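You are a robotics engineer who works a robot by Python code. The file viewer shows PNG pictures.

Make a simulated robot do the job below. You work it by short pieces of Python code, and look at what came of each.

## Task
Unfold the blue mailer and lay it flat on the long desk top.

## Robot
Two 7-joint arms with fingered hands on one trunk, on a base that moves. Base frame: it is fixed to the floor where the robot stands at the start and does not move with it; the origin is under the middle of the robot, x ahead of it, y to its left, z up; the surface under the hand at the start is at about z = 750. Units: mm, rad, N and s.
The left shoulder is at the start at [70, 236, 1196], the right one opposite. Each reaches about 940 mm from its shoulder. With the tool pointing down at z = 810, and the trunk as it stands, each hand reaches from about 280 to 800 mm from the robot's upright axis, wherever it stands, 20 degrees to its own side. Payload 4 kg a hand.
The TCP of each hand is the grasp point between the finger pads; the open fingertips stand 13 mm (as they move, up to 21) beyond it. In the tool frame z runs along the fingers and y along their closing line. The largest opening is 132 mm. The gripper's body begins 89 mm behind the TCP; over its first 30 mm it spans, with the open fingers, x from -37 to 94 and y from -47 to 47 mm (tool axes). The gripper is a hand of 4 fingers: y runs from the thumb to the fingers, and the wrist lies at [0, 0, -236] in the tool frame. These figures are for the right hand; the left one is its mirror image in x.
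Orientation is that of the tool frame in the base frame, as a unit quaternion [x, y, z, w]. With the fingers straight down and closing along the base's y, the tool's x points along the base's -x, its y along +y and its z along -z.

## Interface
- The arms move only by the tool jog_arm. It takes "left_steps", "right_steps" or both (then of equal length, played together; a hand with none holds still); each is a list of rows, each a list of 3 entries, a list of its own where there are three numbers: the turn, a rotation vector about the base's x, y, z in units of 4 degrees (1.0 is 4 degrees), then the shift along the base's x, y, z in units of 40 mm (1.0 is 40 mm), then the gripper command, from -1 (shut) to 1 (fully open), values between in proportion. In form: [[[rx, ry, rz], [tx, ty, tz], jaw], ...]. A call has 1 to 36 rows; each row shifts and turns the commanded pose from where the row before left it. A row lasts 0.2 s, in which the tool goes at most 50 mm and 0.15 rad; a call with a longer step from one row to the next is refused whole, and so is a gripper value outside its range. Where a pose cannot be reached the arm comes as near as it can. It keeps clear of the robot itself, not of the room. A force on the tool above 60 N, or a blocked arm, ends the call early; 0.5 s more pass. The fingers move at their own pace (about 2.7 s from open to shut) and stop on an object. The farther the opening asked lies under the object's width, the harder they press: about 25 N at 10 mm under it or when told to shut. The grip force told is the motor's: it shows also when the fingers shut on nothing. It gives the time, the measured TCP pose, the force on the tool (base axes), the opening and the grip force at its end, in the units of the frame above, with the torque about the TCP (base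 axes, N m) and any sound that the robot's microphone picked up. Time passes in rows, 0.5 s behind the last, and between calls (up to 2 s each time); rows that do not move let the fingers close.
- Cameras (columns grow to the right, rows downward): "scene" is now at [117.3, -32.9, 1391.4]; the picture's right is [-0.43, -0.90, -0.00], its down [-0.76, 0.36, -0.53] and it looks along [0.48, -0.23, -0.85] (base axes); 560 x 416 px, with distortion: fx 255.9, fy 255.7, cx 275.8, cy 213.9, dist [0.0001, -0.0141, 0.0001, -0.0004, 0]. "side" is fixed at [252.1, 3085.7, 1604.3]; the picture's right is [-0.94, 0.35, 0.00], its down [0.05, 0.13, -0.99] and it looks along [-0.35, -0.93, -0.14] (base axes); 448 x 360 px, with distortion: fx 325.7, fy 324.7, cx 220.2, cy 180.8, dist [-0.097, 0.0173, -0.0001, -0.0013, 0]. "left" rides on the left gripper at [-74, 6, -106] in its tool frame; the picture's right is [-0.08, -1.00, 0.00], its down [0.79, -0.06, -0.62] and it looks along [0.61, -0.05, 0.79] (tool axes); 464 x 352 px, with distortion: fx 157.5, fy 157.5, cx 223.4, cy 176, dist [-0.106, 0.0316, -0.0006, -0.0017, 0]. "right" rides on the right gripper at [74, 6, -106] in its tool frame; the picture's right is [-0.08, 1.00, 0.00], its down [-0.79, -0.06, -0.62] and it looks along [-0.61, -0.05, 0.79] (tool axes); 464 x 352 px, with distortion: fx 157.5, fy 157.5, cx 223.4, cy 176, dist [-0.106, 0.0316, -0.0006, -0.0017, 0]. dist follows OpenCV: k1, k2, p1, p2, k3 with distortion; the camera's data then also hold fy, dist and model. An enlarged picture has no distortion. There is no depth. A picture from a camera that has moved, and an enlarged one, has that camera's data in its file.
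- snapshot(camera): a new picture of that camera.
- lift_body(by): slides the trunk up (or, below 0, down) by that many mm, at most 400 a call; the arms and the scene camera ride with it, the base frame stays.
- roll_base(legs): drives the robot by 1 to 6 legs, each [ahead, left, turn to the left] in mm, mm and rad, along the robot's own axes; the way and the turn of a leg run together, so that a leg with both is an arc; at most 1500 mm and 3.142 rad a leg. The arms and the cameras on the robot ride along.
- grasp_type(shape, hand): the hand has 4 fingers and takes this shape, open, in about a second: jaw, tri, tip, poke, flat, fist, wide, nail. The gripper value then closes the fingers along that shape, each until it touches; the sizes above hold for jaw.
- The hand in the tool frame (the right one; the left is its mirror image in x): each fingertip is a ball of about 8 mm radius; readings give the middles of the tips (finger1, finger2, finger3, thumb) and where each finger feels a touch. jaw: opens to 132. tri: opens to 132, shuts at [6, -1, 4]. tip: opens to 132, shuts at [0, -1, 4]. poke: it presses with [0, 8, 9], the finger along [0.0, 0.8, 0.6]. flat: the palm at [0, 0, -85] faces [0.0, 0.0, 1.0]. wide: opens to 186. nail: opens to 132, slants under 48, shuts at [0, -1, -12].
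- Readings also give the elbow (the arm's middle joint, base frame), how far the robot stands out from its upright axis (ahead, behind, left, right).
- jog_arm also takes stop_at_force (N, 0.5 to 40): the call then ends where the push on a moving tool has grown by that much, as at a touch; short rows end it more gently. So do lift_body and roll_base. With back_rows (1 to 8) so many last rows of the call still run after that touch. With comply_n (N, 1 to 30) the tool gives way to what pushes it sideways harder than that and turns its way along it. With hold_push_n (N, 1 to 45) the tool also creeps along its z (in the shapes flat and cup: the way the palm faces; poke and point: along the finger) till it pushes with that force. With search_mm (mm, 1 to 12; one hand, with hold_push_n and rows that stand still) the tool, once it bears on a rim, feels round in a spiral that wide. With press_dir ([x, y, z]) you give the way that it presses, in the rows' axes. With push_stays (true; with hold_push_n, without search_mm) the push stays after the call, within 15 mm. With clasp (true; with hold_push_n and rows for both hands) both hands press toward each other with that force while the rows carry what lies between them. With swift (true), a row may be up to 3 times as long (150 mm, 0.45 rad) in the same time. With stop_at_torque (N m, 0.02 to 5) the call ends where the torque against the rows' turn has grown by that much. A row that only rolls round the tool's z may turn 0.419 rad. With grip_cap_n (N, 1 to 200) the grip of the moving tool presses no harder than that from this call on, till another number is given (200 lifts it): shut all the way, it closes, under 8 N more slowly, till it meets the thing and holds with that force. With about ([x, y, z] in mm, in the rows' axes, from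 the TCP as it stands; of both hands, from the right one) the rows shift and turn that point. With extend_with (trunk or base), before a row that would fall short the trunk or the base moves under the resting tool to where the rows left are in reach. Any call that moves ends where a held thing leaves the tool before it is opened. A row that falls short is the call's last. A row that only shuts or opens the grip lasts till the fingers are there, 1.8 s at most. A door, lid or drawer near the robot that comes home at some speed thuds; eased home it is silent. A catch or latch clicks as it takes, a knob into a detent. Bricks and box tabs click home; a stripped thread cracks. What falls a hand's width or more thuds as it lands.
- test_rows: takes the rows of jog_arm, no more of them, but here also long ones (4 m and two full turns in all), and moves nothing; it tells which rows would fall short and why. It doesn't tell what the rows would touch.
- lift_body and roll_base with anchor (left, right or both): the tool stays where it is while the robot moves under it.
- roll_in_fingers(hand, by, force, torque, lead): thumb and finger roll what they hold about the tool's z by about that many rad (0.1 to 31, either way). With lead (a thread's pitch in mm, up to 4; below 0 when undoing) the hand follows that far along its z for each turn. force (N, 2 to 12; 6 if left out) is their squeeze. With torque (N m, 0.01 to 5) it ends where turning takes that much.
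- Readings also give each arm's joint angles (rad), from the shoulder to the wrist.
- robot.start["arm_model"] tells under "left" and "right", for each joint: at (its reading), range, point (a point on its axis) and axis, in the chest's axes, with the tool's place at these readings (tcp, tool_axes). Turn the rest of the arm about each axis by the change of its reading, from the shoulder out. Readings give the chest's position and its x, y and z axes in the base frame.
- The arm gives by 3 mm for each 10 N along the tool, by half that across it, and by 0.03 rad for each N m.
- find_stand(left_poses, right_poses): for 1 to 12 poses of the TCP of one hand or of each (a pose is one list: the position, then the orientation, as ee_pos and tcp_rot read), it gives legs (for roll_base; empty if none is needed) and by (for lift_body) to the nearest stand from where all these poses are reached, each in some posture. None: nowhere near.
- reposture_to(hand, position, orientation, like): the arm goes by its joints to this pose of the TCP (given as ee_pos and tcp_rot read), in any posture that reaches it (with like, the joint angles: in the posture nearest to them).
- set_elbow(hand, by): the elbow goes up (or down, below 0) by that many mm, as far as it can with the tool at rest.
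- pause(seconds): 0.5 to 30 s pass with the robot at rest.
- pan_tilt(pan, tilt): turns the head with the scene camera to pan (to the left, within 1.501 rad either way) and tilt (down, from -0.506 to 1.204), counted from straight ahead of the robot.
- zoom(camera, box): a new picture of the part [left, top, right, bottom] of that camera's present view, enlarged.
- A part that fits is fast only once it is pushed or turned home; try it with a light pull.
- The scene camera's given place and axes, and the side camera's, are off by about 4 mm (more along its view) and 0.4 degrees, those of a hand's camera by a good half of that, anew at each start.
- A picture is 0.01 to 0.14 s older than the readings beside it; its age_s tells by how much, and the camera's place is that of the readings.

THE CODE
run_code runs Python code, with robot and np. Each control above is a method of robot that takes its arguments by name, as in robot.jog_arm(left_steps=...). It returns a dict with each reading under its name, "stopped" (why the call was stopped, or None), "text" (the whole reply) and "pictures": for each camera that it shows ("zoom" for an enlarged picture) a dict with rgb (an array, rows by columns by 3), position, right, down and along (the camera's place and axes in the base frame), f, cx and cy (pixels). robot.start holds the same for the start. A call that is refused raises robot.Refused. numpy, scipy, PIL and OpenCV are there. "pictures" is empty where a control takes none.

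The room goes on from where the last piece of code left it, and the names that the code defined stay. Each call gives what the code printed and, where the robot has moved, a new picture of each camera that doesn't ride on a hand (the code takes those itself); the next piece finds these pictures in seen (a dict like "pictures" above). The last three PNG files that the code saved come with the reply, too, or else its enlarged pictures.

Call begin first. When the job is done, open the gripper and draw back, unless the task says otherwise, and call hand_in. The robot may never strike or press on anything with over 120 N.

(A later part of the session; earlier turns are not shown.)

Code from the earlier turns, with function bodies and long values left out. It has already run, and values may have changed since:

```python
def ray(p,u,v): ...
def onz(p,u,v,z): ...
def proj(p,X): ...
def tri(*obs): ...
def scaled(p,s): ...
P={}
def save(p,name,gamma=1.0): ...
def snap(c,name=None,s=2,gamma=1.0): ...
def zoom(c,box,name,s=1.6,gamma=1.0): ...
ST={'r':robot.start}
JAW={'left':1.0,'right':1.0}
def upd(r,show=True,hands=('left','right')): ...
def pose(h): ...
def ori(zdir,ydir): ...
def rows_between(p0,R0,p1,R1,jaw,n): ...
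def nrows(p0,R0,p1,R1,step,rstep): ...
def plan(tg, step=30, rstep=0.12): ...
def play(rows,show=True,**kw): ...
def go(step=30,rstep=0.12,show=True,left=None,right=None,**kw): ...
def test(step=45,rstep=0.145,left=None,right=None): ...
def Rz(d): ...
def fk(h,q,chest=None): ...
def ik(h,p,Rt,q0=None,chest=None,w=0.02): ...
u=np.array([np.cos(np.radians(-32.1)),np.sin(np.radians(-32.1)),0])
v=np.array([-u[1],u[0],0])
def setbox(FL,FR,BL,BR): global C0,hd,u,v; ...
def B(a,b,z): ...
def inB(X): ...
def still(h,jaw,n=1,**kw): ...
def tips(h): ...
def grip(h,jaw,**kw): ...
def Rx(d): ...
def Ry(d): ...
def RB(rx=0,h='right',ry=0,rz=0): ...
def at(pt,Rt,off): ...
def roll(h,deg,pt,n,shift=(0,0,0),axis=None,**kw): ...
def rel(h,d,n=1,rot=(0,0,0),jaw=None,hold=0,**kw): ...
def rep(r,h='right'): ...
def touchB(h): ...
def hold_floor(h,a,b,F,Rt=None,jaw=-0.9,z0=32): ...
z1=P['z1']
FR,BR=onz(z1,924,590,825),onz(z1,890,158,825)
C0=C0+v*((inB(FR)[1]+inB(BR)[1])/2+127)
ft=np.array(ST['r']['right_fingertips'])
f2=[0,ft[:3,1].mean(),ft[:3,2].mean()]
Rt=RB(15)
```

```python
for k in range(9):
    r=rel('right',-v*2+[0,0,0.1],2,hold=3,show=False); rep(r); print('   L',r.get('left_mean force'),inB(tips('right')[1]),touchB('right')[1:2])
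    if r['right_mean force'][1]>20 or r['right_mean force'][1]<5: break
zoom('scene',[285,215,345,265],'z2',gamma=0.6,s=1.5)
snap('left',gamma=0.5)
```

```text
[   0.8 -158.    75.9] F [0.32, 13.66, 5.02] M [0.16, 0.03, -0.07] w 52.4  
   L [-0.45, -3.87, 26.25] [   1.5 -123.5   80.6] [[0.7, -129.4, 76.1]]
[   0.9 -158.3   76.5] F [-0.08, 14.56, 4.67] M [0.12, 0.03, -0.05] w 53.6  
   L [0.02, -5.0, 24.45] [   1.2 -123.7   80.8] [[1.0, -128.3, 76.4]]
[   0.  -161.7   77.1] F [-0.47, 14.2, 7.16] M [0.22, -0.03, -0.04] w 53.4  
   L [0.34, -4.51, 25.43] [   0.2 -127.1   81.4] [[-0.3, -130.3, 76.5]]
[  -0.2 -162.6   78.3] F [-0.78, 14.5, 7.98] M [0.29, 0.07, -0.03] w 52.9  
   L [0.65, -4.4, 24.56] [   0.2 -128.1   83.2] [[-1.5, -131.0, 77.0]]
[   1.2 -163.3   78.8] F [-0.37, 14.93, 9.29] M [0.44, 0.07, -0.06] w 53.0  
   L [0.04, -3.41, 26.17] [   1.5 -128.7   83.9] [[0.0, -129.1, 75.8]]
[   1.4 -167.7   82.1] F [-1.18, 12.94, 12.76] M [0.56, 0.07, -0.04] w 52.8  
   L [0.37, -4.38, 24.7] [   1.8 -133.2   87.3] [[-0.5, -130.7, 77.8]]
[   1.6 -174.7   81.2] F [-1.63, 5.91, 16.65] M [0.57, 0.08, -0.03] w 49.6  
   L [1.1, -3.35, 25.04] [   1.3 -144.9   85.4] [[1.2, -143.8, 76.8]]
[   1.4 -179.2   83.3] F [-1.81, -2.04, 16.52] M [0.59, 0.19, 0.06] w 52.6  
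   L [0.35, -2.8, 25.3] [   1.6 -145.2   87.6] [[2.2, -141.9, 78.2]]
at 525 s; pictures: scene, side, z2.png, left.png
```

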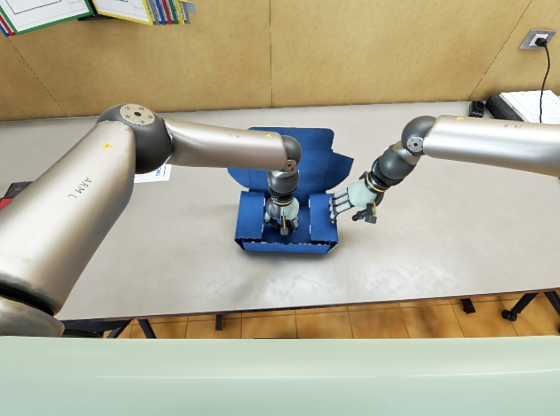

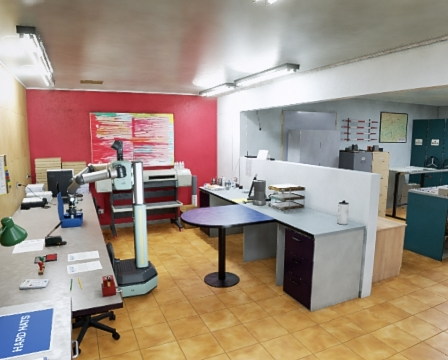

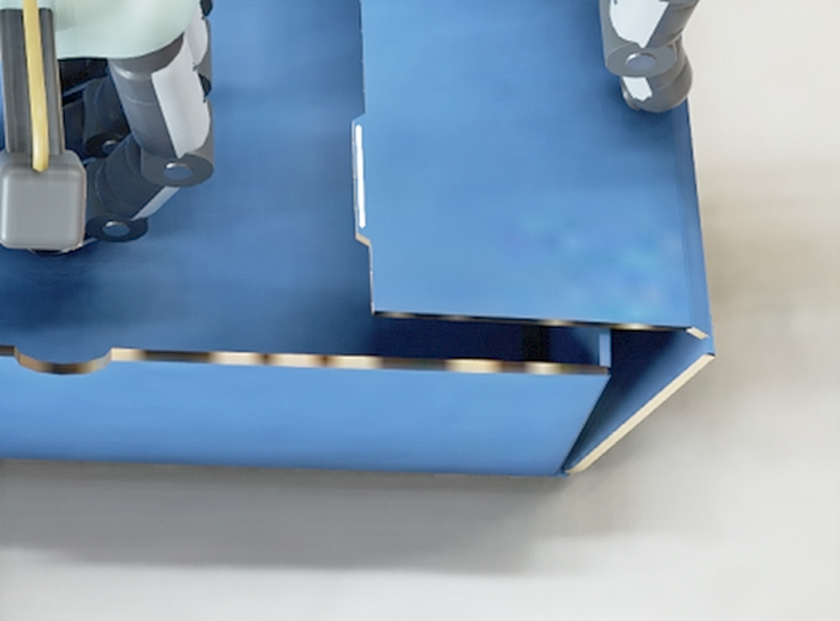

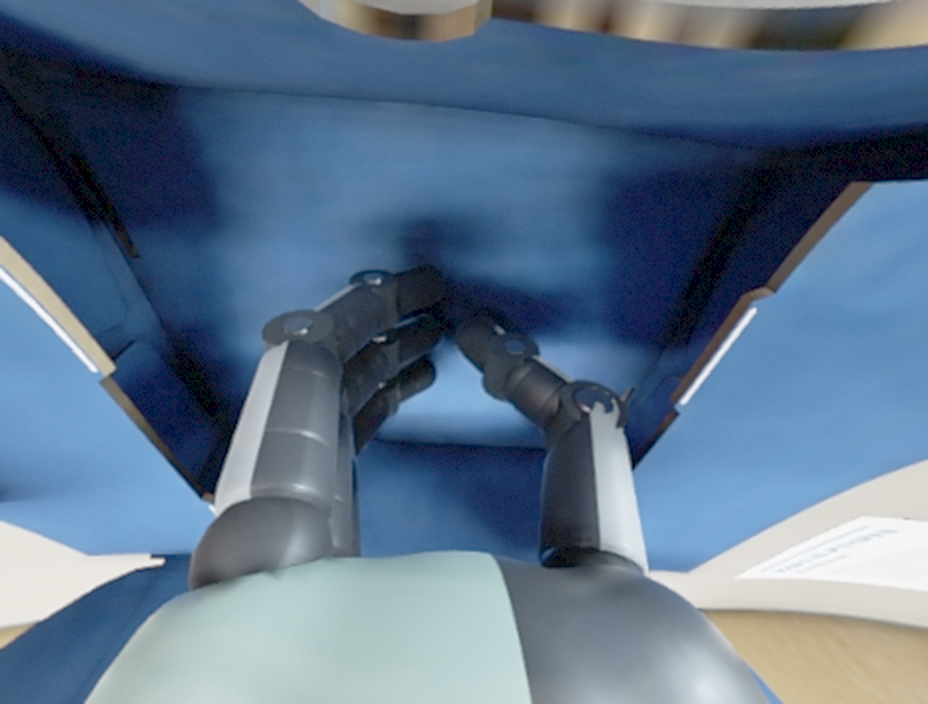

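```python
z2=P['z2']
print(inB(onz(z2,567,473,753)))
def ona(p,uu,vv,a):
    o,d=ray(p,uu,vv); t=(a-(o-C0)@u)/(d@u); return inB(o+d*t)
def onb(p,uu,vv,b):
    o,d=ray(p,uu,vv); t=(b-(o-C0)@v)/(d@v); return inB(o+d*t)
a0=inB(onz(z2,567,473,753))[0]
print('outer top',ona(z2,712,354,a0),'ridge',ona(z2,688,328,a0+5),'edge',ona(z2,372,313,a0+5))
print(np.array([inB(t) for t in tips('right')]))
```

```text
[ -84.9 -136.     3. ]
outer top [ -84.9 -157.5   70.2] ridge [ -79.9 -152.1   72.9] edge [-79.9 -80.3  76.3]
[[ -22.4 -145.    87.7]
 [   1.6 -145.2   87.6]
 [  24.5 -143.2   87.6]
 [   1.6 -213.    70.4]]
at 525 s; pictures: none, as the robot has not moved
```

```python
C0=C0+v*(-9.5)
rel('right',[0,3,35],6,show=False)
go(step=20,right=(B(-40,-270,170),RB(0)),show=False)
go(step=20,right=[(B(-40,-290,170),RB(0,rz=90)),(B(-40,-290,170),RB(0,rz=180))])
r=robot.grasp_type(shape='poke',hand='right'); upd(r); JAW['right']=1
print(r['right_fingertips'],r['right_joint angles'])
snap('right',gamma=0.6)
uv=proj(robot.snapshot(camera='scene')['pictures']['scene'],pose('right')[0])[0]; print(uv)
zoom('scene',[int(uv[0]-45),int(uv[1]-45),int(uv[0]+45),int(uv[1]+25)],'z2',gamma=0.7,s=1.6)
```

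```text
right [ 475.5 -550.5  919.8] F [ 0.2 -0.3  0. ] M [0.0, 0.0, -0.02] w 53.0 g 0.1
  left_touch [[-24.2, 10.4, 13.6], None, None, [-0.9, -13.4, 14.9]]
left [ 525.  -247.3  766.4] F [-0.2 -2.3 25.7] M [0.11, 0.22, 0.08] w 8.0 g 0.1
right [ 475.5 -550.7  919.8] F [ 0.2  1.5 -0.2] M [0.01, -0.01, -0.01] w 0.1 g 0.0
  left_touch [[-24.5, 10.5, 14.2], None, None, [-0.9, -14.7, 14.1]]
[[23.1, 9.3, -30.0], [0.1, 11.2, -31.4], [-22.7, 8.9, -29.2], [0.3, 4.2, 3.0]] [1.972, 0.953, -2.234, 1.955, -1.175, 0.094, -2.161]
[401.2 212.6]
at 536 s; pictures: scene, side, right.png, z2.png
```

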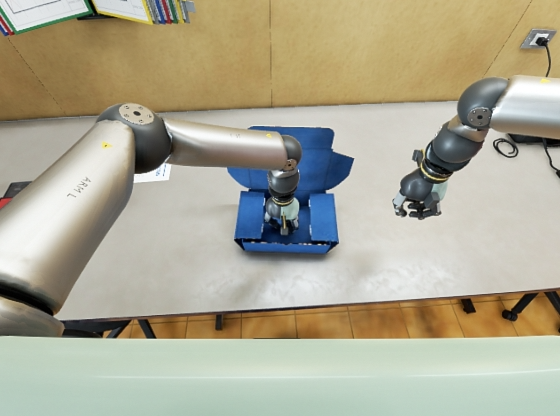

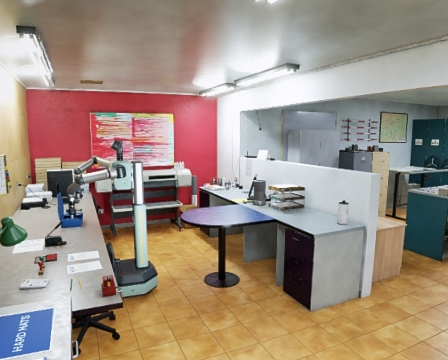

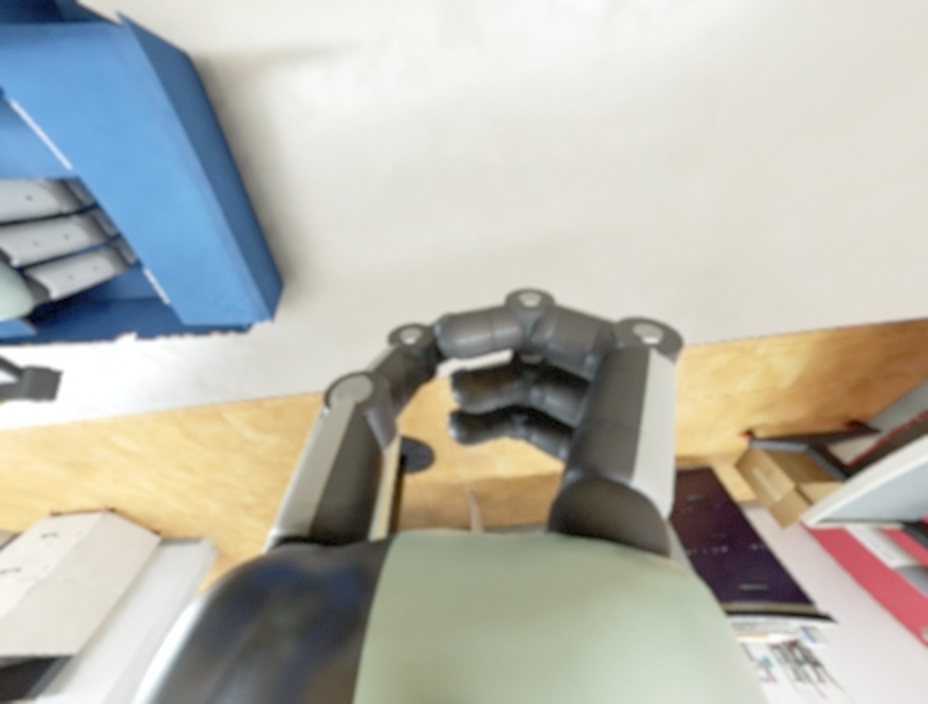

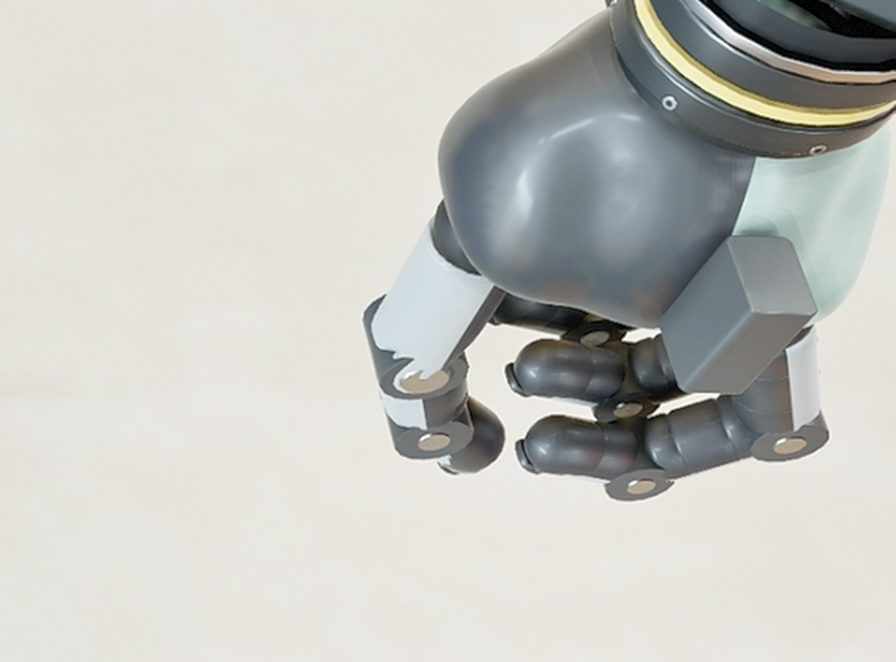

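```python
PK=np.array([0.3,4.2,3.0])
RP=RB(0,rz=180)
def arc_ridge(al,sg=-1,ins=8,lift=10):
    a=np.radians(al); rv,rz_=125+74.7*np.sin(a),3.5+74.7*np.cos(a)
    s=np.arctan2(75.5-rz_,rv-121)
    return sg*(rv-ins*np.cos(s)),rz_+ins*np.sin(s)+lift
b,zz=arc_ridge(14); print(b,zz)
go(step=20,right=[(at(B(-15,-200,140),RP,PK),RP),(at(B(-15,b,zz+15),RP,PK),RP)])
r=go(step=2,right=(at(B(-15,b,zz-3),RP,PK),RP),stop_at_force=2); print(inB(tips('right')[3]),touchB('right'))
for al in (20,27,34):
    b,zz=arc_ridge(al)
    r=go(step=3,right=(at(B(-15,b,zz-2.5),RP,PK),RP),show=False); rep(r); print('   ',b,zz,inB(tips('right')[3]),touchB('right'))
zoom('scene',[285,205,365,265],'z2',gamma=0.6,s=1.5)
snap('left',gamma=0.5)
```

```text
-135.07346533624477 85.80675730737288
right [ 507.6 -392.5  854.1] F [ 0.3 -0.4 -0.7] M [0.0, 0.03, 0.0] w 0.1 g 0.0
  left_touch [[-24.0, 9.6, 13.9], None, None, [-1.2, -14.4, 13.5]]
STOPPED: stopped in row 9 (right hand): the force on the tool changed by as much as was asked; the commanded pose now lies on the row's line, as far along as the tool got
right [ 507.4 -392.   842.3] F [ 0.4 -0.1 -0.2] M [0.0, 0.01, 0.03] w 0.1 g 0.0
  left_touch [[-24.2, 9.8, 15.5], [-1.4, 11.2, 14.6], None, [-0.5, -13.2, 14.9]]
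[ -14.8 -130.4   89.1] []
[ -14.8 -137.5   89.3] F [0.4, -1.0, 7.1] M [-0.05, -0.03, 0.03] w 0.1  
    -142.56378802240752 84.18280054097787 [ -15.1 -140.3   87.2] [None, None, None, [-16.6, -143.1, 76.1]]
[ -15.9 -149.6   82.6] F [-0.9, -3.9, 14.0] M [-0.09, 0.04, 0.01] w 0.1  
    -150.99424636996062 81.19480968989551 [ -16.2 -152.4   80.5] [None, None, None, [-16.2, -155.8, 70.2]]
[ -14.3 -155.4   79.2] F [-0.2, -7.9, 19.8] M [-0.11, 0.03, 0.04] w 0.1  
    -158.95859417395815 77.14818282269145 [ -14.  -156.8   77.1] [None, None, None, [-14.6, -156.1, 68.2]]
at 545 s; pictures: scene, side, z2.png, left.png
```

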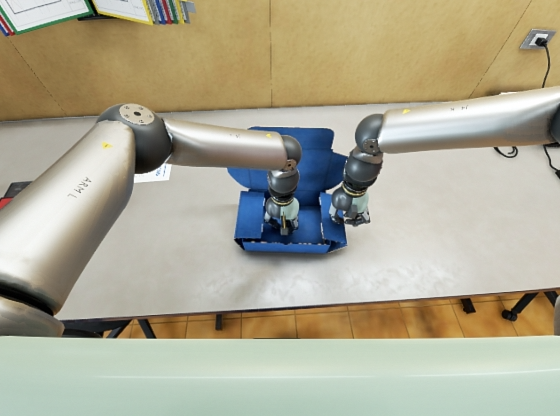

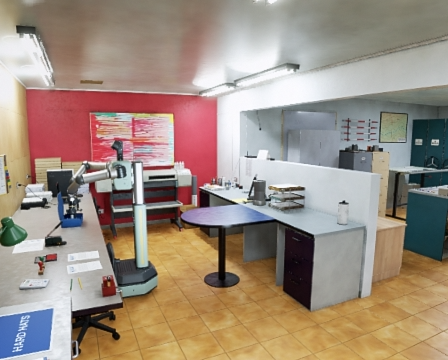

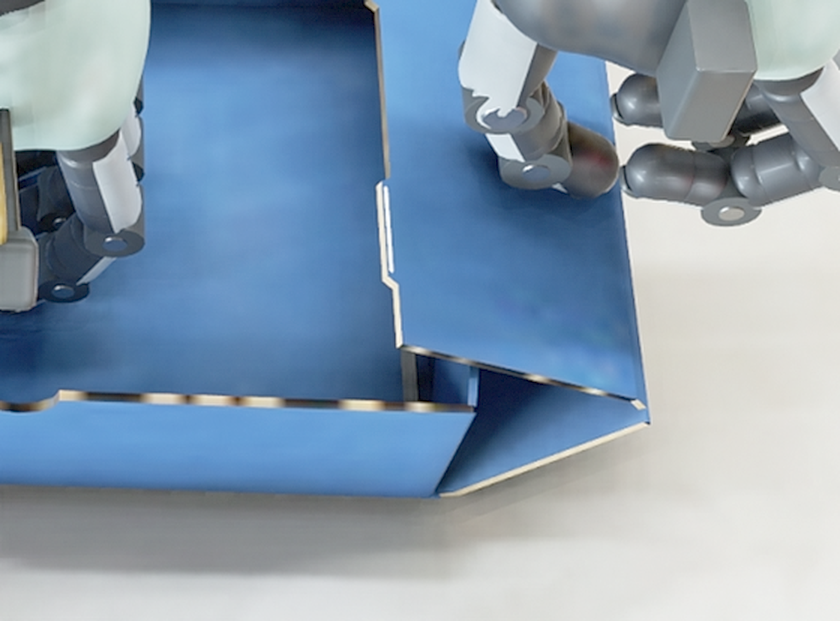

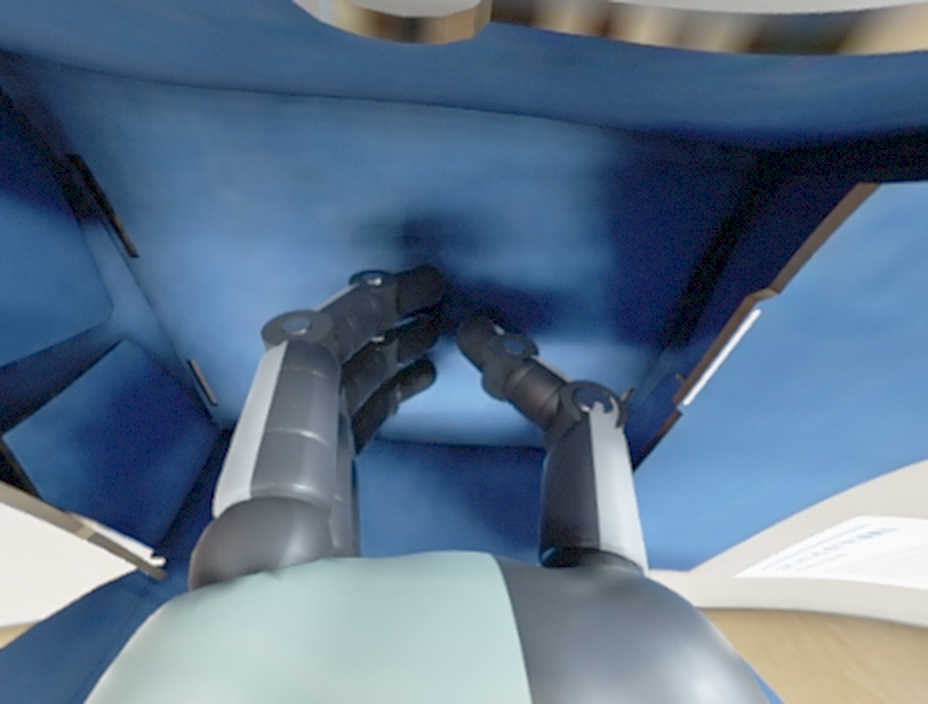

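```python
rel('right',[0,0,45],8,show=False)
go(step=20,right=(at(B(-15,-150,150),RP,PK),RP))
z2=zoom('scene',[285,205,365,265],'z2',gamma=0.6,s=1.5)
snap('right',gamma=0.6)
```

```text
right [ 506.3 -406.7  904.1] F [-0.2 -0.6 -0.4] M [0.02, 0.0, -0.03] w 0.1 g 0.1
  left_touch [[-24.9, 10.1, 14.3], [-0.5, 10.3, 13.5], None, [-0.7, -14.0, 13.9]]
at 548 s; pictures: scene, side, z2.png, right.png
```

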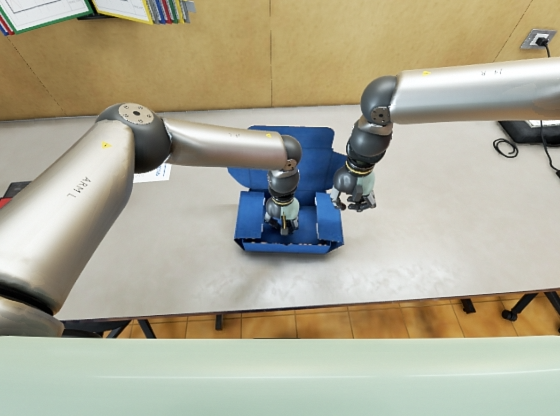

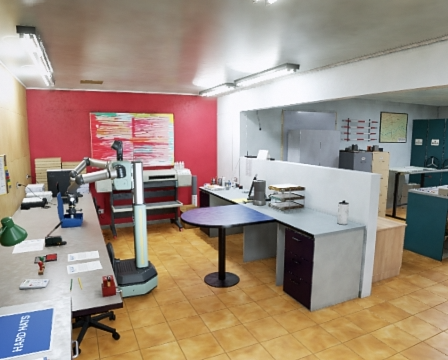

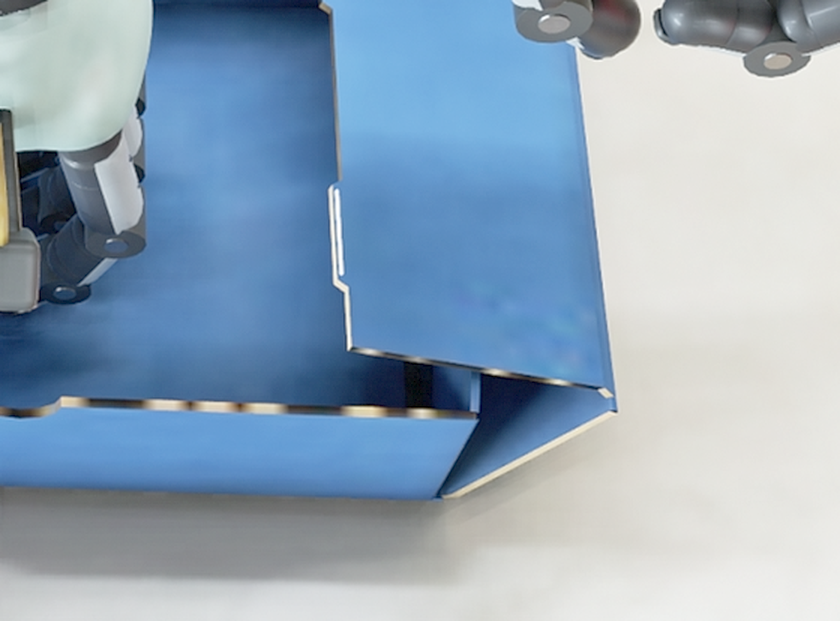

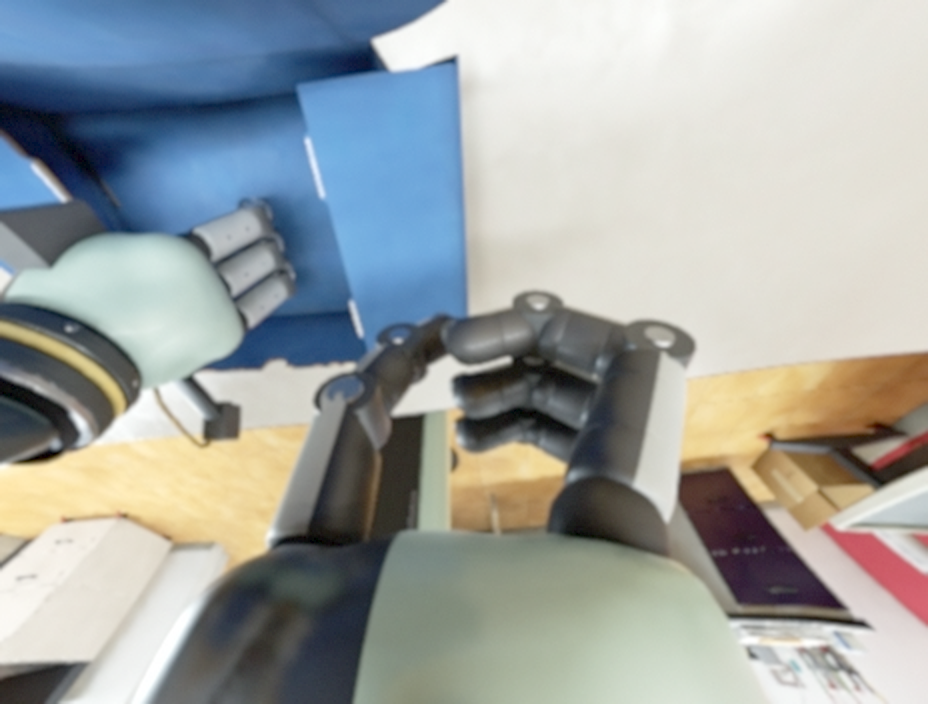

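```python
z2=P['z2']
h0=inB(onz(z2,442,497,753)); print(h0); a0=h0[0]
print('outer top',ona(z2,615,412,a0),'ridge',ona(z2,600,390,a0+5),'edge',ona(z2,351,349,a0+5))
print(inB(pose('left')[0]),np.array([inB(t) for t in tips('left')]))
for h in ('left','right'): print(h,np.array([inB(p) for p in fk(h,ST['r'][h+'_joint angles'])[2][3:]]))
```

```text
[ -84.4 -126.5    3. ]
outer top [ -84.4 -163.6   62.3] ridge [ -79.4 -159.4   65.4] edge [-79.4 -88.8  85.8]
[-2.2 15.  17.4] [[-24.8   4.1  12.4]
 [ -2.1   5.1  12.4]
 [ 20.8   3.6  12.4]
 [ -2.1  27.9  15. ]]
left [[-120.2  238.8  464.3]
 [  -7.1   15.9  333.8]
 [  -4.9   16.3  255.4]
 [  -4.5   16.1  200.4]]
right [[-143.4 -373.9  581. ]
 [ -24.3 -143.5  470.7]
 [ -16.7 -145.9  392.6]
 [ -16.6 -146.   337.6]]
at 548 s; pictures: none, as the robot has not moved
```

```python
def ball(al,fold,s=53,off=11,sg=-1,H=125.5):
    a=np.radians(al); g=np.radians(al-fold)
    o=H+76*np.sin(a)+s*np.sin(g)-off*np.cos(g); zz=3.5+76*np.cos(a)+s*np.cos(g)+off*np.sin(g)
    return sg*o,zz
RP8=RB(8,rz=180); A=-8
go(step=15,right=[(at(B(A,-80,125),RP8,PK),RP8),(at(B(A,-76,92),RP8,PK),RP8)],stop_at_force=4)
go(step=4,right=[(at(B(A,-78,78),RP8,PK),RP8),(at(B(A,-92,66),RP8,PK),RP8)],stop_at_force=4)
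print(inB(tips('right')[3]),touchB('right'))
zoom('scene',[285,205,365,265],'z1',gamma=0.6,s=1.5)
for al,fo in ((32,102),(34,90),(45,88)):
    b,zz=ball(al,fo)
    r=go(step=4,right=(at(B(A,b,zz),RP,PK),RP),show=False,stop_at_force=10); rep(r); print('   ',b,zz,inB(tips('right')[3]),touchB('right'))
zoom('scene',[285,205,365,265],'z2',gamma=0.6,s=1.5)
snap('right',gamma=0.6)
```

```text
right [ 515.1 -334.5  845.1] F [ 0.1 -0.4 -0.1] M [-0.01, 0.0, 0.01] w 0.1 g 0.0
  left_touch [[-23.4, 10.4, 13.9], [-1.7, 9.5, 13.7], None, [-1.0, -14.4, 14.0]]
right [ 516.1 -350.2  820.2] F [ 0.3 -0.3 -0.4] M [-0.05, 0.01, -0.03] w 0.1 g 0.0
  left_touch [[-23.8, 10.1, 14.7], [-0.6, 10.6, 14.5], None, [-1.3, -13.7, 14.0]]
[ -6.4 -88.6  66.7] []
[  -9.2 -108.2   79.6] F [1.1, 0.4, -0.1] M [0.0, 0.0, 0.0] w 0.1  
    -112.20793360348806 75.74210407550383 [  -8.3 -108.5   76.1] [None, None, None, [-9.3, -101.4, 91.9]]
[  -7.5 -113.5   88.7] F [-1.2, -0.7, 0.2] M [-0.02, -0.03, 0.03] w 0.1  
    -117.90854738018135 87.0246661000273 [  -7.1 -113.1   85.7] [None, None, None, [-8.2, -107.7, 100.8]]
[  -8.4 -132.    92.1] F [0.1, 0.2, 0.2] M [-0.01, 0.02, 0.04] w 0.1  
    -135.04931156905428 88.49987959530617 [  -7.9 -131.7   89.1] [None, None, None, [-8.5, -137.6, 94.8]]
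at 560 s; pictures: scene, side, z1.png, z2.png, right.png
```

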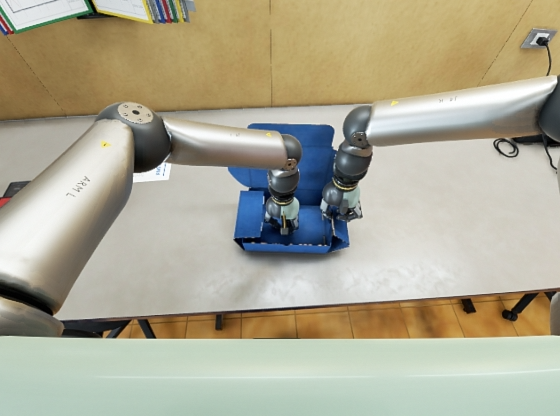

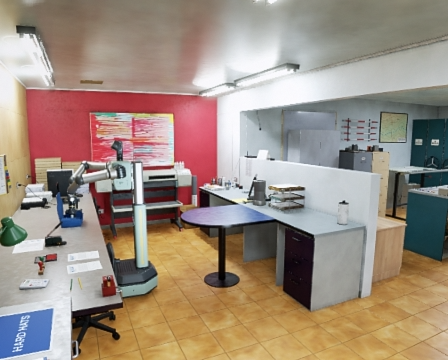

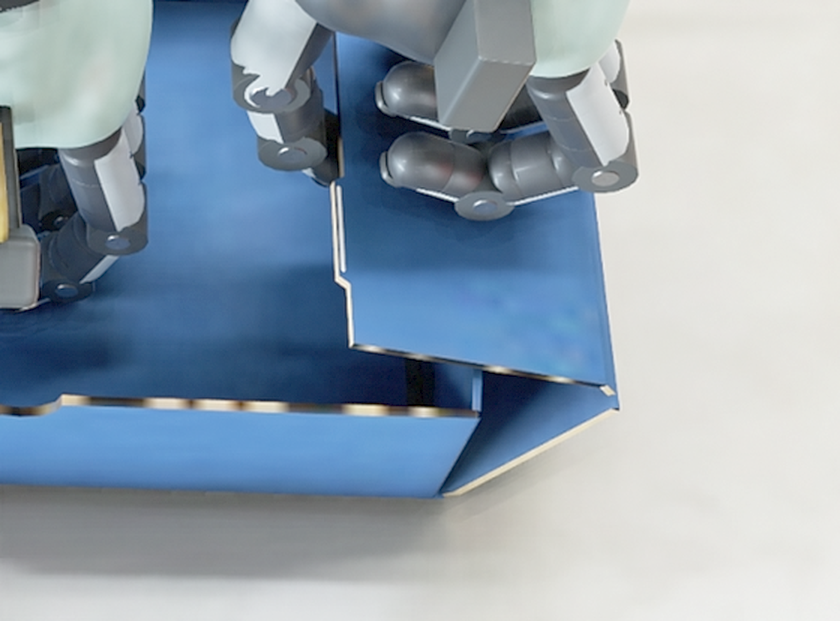

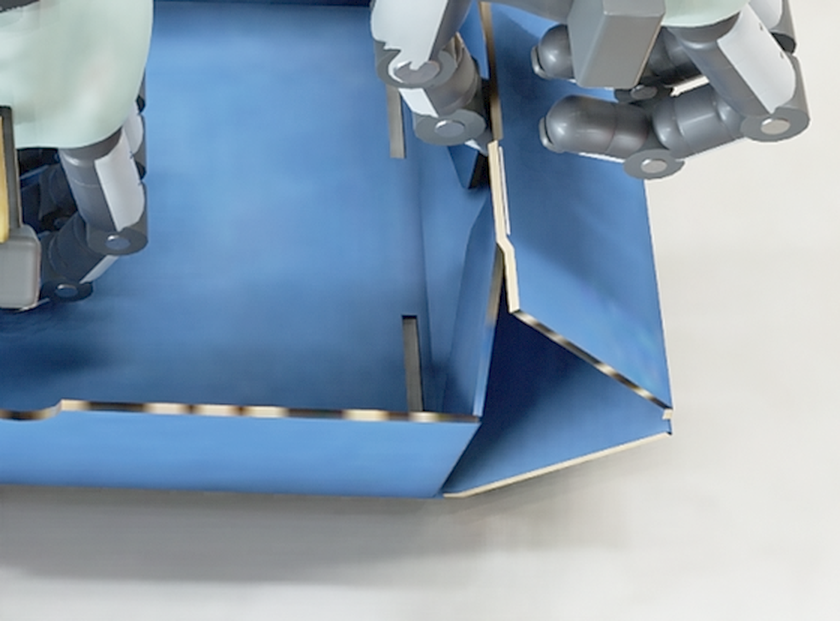

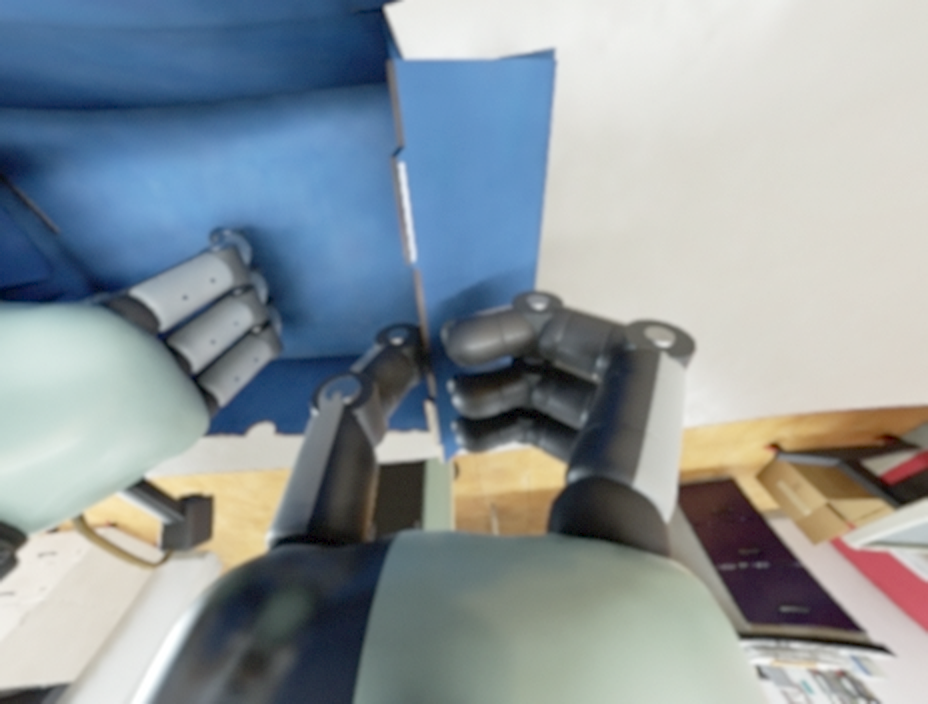

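```python
for al,fo in ((58,86),(72,83),(84,76),(88,55),(89,35),(90,18),(90,5)):
    b,zz=ball(al,fo,s=52)
    r=go(step=5,right=(at(B(A,b,zz),RP,PK),RP),show=False,stop_at_force=8); r=still('right',1,4,show=False); rep(r); print('   ',round(b),round(zz),inB(tips('right')[3]),touchB('right'))
    if al==84: zoom('scene',[285,205,395,275],'z1',gamma=0.6,s=1.5)
zoom('scene',[285,205,395,275],'z2',gamma=0.6,s=1.5)
snap('right',gamma=0.6)
```

```text
[  -9.4 -151.3   87. ] F [0.28, 0.64, -0.27] M [0.01, -0.01, -0.01] w 0.1  
    -156 85 [  -9.3 -151.2   82.9] [None, None, None, [-9.9, -159.5, 88.1]]
[  -8.4 -172.5   79.1] F [-0.13, 0.92, -0.24] M [0.02, -0.01, 0.01] w 0.1  
    -177 76 [  -8.3 -172.4   75. ] [None, None, None, [-9.1, -180.2, 78.0]]
[  -8.5 -191.6   68. ] F [-0.49, 0.67, -0.44] M [0.04, -0.01, 0.0] w 0.1  
    -197 64 [  -8.4 -191.5   63.9] [None, None, None, [-9.3, -201.3, 63.2]]
[  -7.3 -217.4   59.6] F [-0.15, 0.98, 0.23] M [0.03, -0.01, -0.02] w 0.1  
    -221 56 [  -7.2 -217.3   55.5] [None, None, None, [-7.3, -225.6, 51.2]]
[  -9.4 -232.1   47.1] F [-0.07, 0.45, 0.67] M [0.01, 0.0, 0.02] w 0.1  
    -237 44 [  -9.6 -232.4   42.9] [None, None, None, [-13.4, -234.5, 32.2]]
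[  -8.1 -242.5   32. ] F [-0.17, 0.72, 0.58] M [-0.02, -0.02, -0.02] w 0.1  
    -248 30 [  -7.6 -242.3   28.3] [None, None, None, [-9.9, -245.1, 16.4]]
[  -8.1 -249.2   22.4] F [-0.06, 0.04, 1.19] M [0.0, 0.01, -0.05] w 0.1  
    -252 19 [  -7.6 -249.    18.7] [None, None, None, [-7.3, -252.0, 7.5]]
at 578 s; pictures: scene, side, z1.png, z2.png, right.png
```

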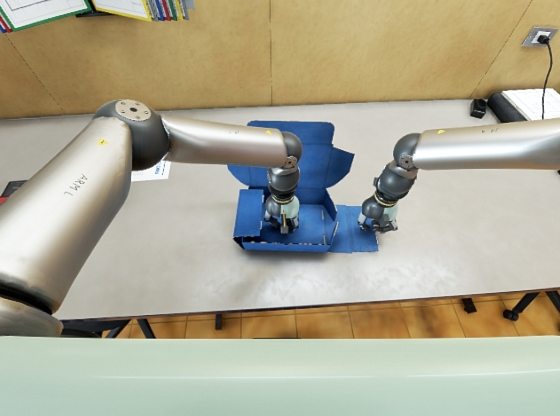

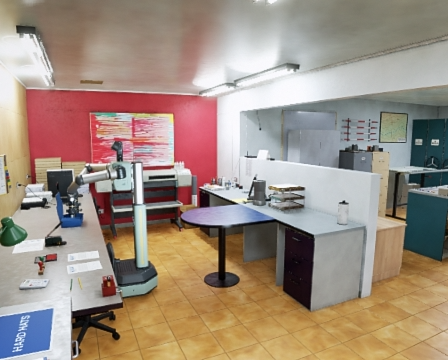

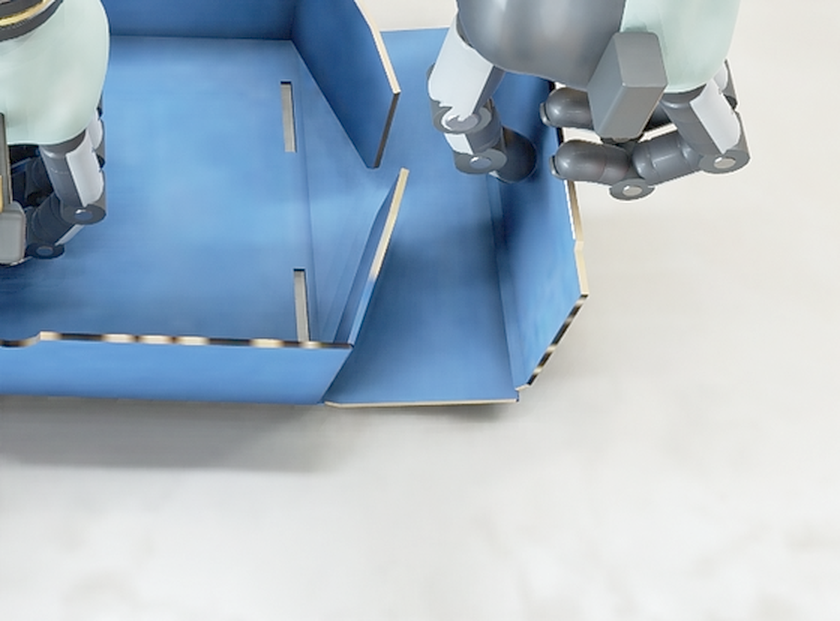

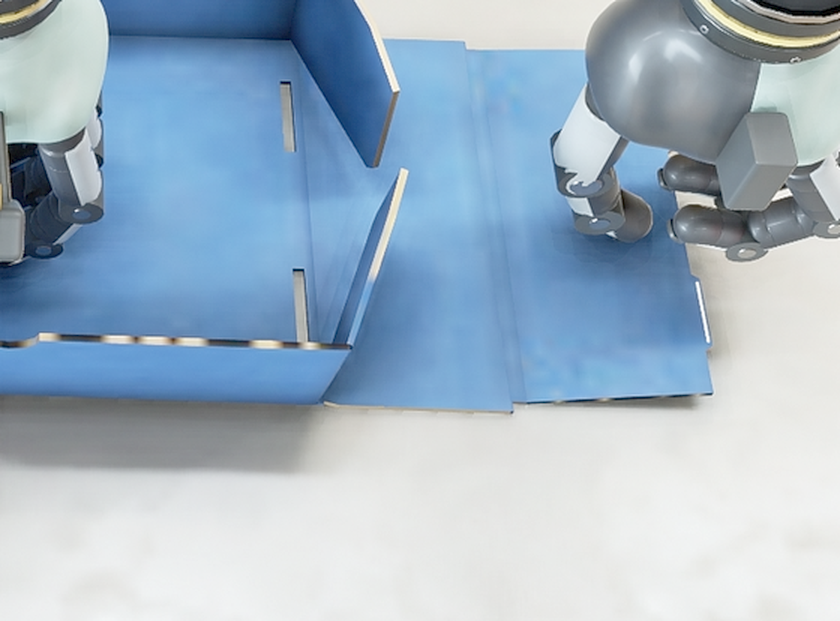

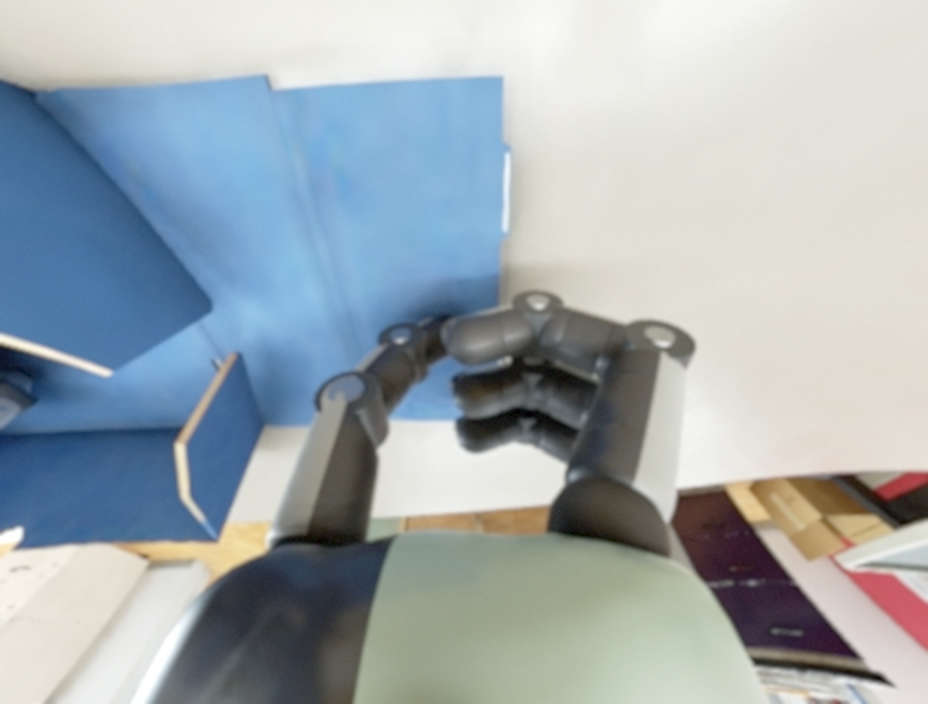

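```python
r=play({'right':[[[0,0,0],[0,0,0],1]]*20},show=False,hold_push_n=8,press_dir=[0,0,-1]); rep(r); print(inB(tips('right')[3]))
go(step=6,right=(at(B(A,-250,40),RP,PK),RP),show=False)
go(step=10,right=(at(B(A,-235,130),RP,PK),RP),show=False)
zoom('scene',[285,205,395,275],'z2',gamma=0.6,s=1.5)
snap('right',gamma=0.6)
```

```text
[  -8.  -249.5   18.2] F [-1.22, 0.05, 6.96] M [-0.03, 0.0, 0.02] w 0.1  
[  -7.5 -249.3   14.5]
at 586 s; pictures: scene, side, z2.png, right.png
```

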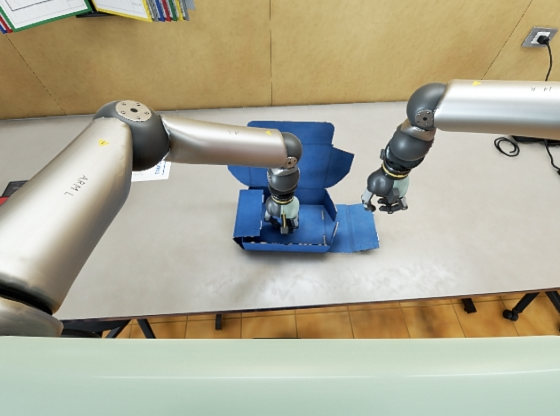

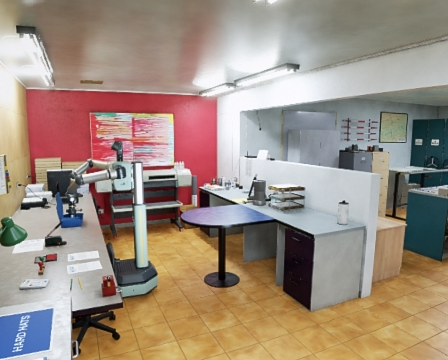

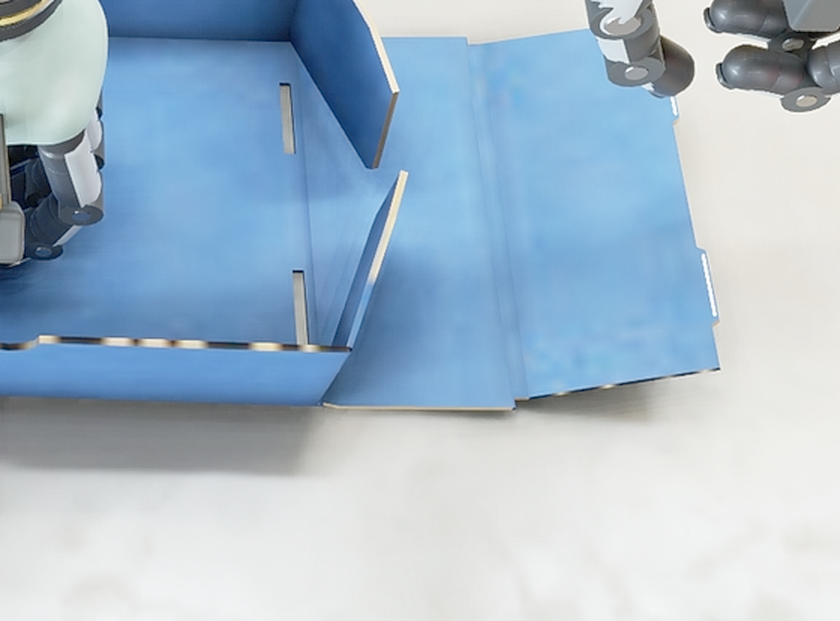

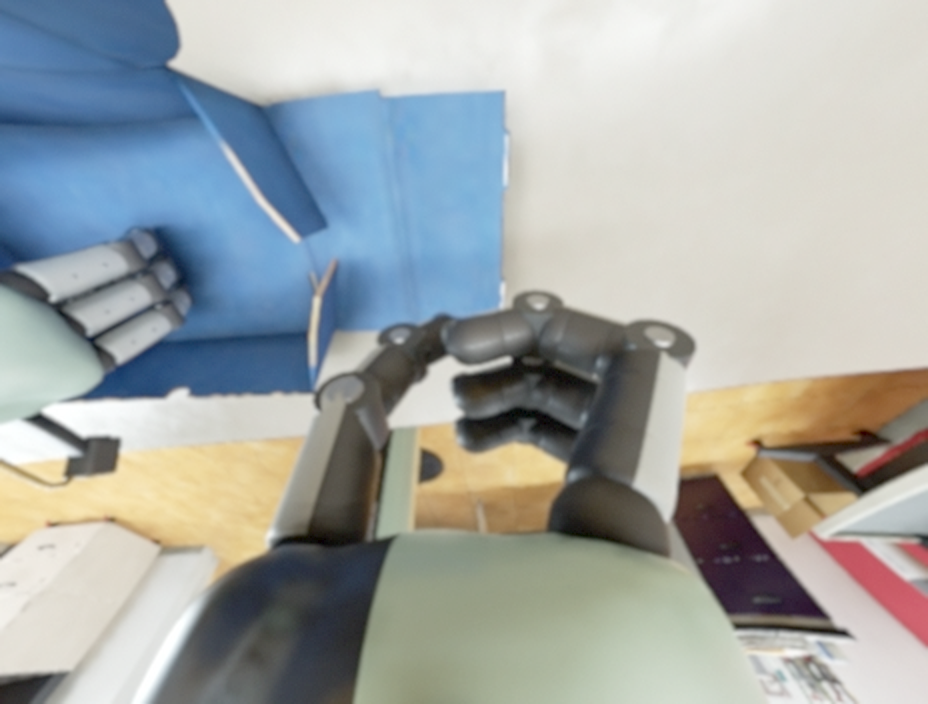

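```python
z2=P['z2']
h0=inB(onz(z2,326,406,753.5)); print(h0); a0=h0[0]
print('outer top',ona(z2,514,409,a0),'ridge',ona(z2,528,398,a0+5),'edge',ona(z2,719,370,a0+5))
r=robot.pause(seconds=20); upd(r,False)
zoom('scene',[285,205,395,275],'z1',gamma=0.6,s=1.5)
zoom('side',[45,185,115,240],'z3',gamma=0.6,s=2)
```

```text
[ -85.9 -127.1    3.5]
outer top [ -85.9 -199.9    5.5] ridge [ -80.9 -206.1    5.1] edge [ -80.9 -270.4   35. ]
at 606 s; pictures: scene, side, z1.png, z3.png
```

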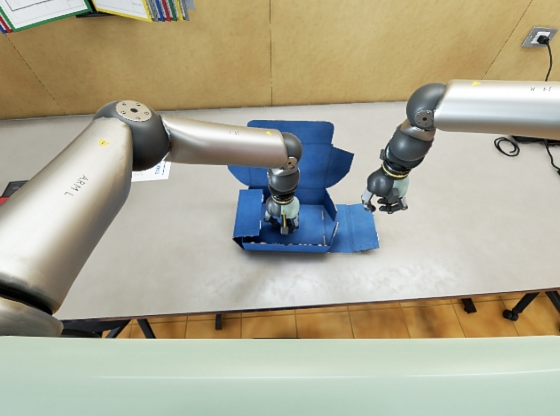

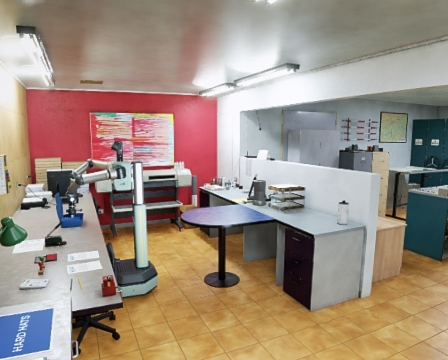

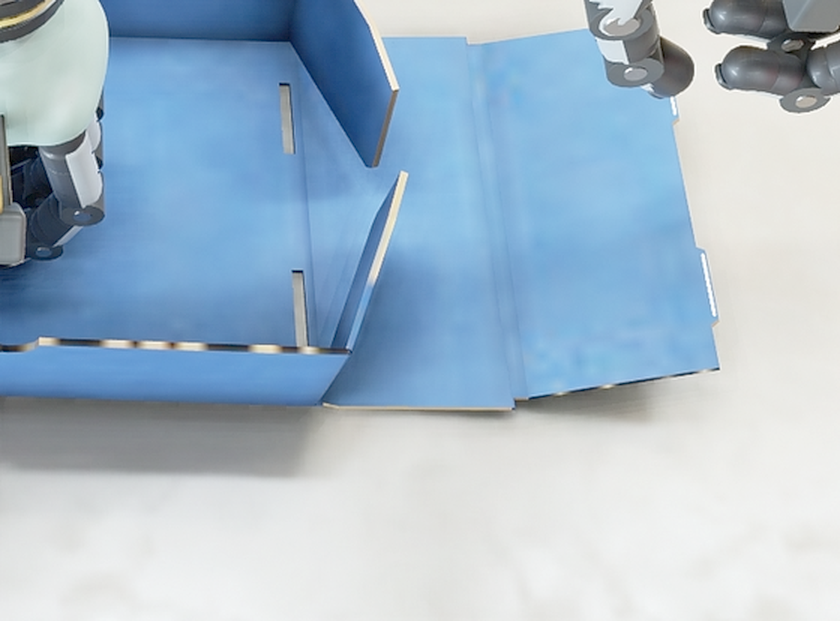

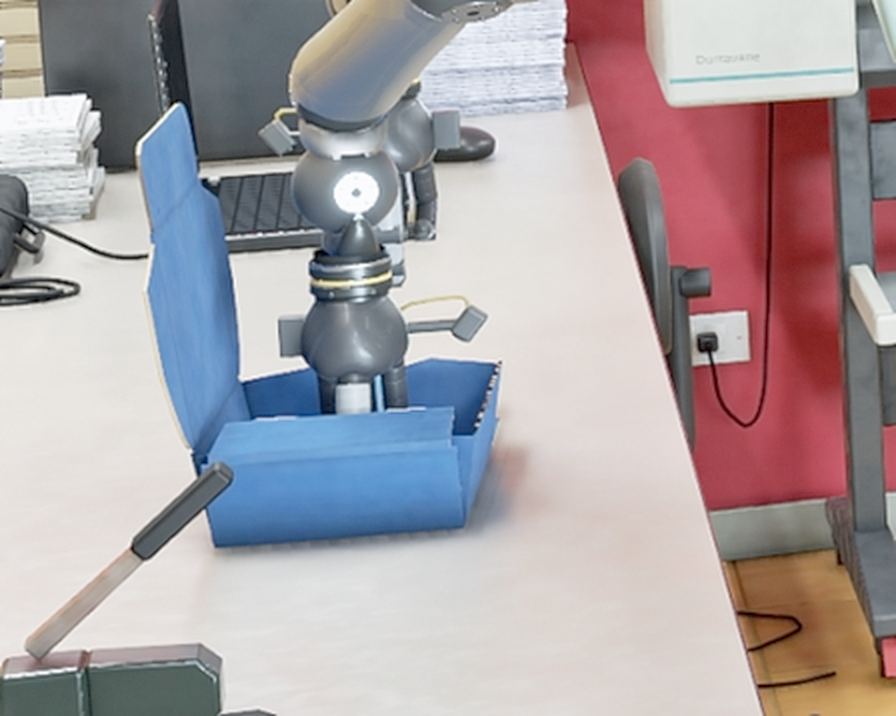

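```python
go(step=15,right=(at(B(A,-250,45),RP,PK),RP),show=False)
for zz in (38,33,28,23,18):
    r=go(step=5,right=(at(B(A,-250,zz),RP,PK),RP),show=False); r=still('right',1,10,show=False); rep(r); print('   ',inB(tips('right')[3]),touchB('right')[3:])
r=play({'right':[[[0,0,0],[0,0,0],1]]*8},show=False,hold_push_n=10,press_dir=[0,0,-1],push_stays=True); rep(r)
r=robot.pause(seconds=30); upd(r,False); rep(r)
rel('right',[0,0,7],3,show=False)
for zz in (22,27,32,37,42):
    r=go(step=5,right=(at(B(A,-250,zz),RP,PK),RP),show=False); r=still('right',1,10,show=False); rep(r); print('   ',inB(tips('right')[3]),touchB('right')[3:])
go(step=10,right=(at(B(A,-235,130),RP,PK),RP),show=False)
zoom('scene',[285,205,395,275],'z2',gamma=0.6,s=1.5)
```

```text
[  -7.6 -245.4   41.4] F [-0.06, 0.06, 0.17] M [0.0, 0.02, 0.03] w 0.1  
    [  -7.4 -245.    37.1] []
[  -9.4 -246.7   35.4] F [0.08, 0.19, 0.15] M [0.02, -0.04, -0.02] w 0.1  
    [  -9.2 -246.3   31.1] []
[  -6.7 -246.2   30.6] F [-0.04, -0.07, 0.46] M [0.01, -0.02, 0.0] w 0.1  
    [  -6.5 -245.8   26.3] [[-4.4, -249.3, 15.9]]
[  -9.7 -245.4   25.5] F [-0.07, 0.08, 0.54] M [-0.02, -0.01, 0.01] w 0.1  
    [  -9.6 -245.1   23.1] []
[  -7.4 -245.4   21.7] F [0.06, -0.04, 0.56] M [-0.01, 0.02, 0.02] w 0.1  
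    [  -6.9 -245.5   17.8] []
[  -6.5 -244.3   16.5] F [-0.75, 0.98, 6.62] M [-0.03, 0.02, 0.02] w 0.1  
[  -7.3 -244.4   17.6] F [-0.47, -0.99, 9.75] M [-0.01, -0.01, 0.01] w 0.1  
[  -9.5 -245.1   25.6] F [0.14, 0.32, 0.15] M [-0.02, 0.03, 0.01] w 0.1  
    [  -9.  -244.1   22.1] []
[  -7.8 -245.6   29.4] F [0.01, 0.09, 0.13] M [-0.01, -0.02, 0.0] w 0.1  
    [  -7.3 -244.7   25.9] []
[  -7.6 -245.9   37. ] F [-0.17, 0.08, 0.08] M [0.0, -0.02, -0.02] w 0.1  
    [  -7.1 -245.    33.5] []
[  -9.7 -247.3   37.5] F [0.23, -0.06, 0.0] M [-0.02, -0.01, -0.01] w 0.1  
    [  -9.2 -246.4   34. ] []
[  -5.8 -245.2   46. ] F [-0.14, 0.06, 0.15] M [0.01, -0.01, 0.02] w 0.1  
    [  -5.3 -244.3   42.5] []
at 672 s; pictures: scene, side, z2.png
```

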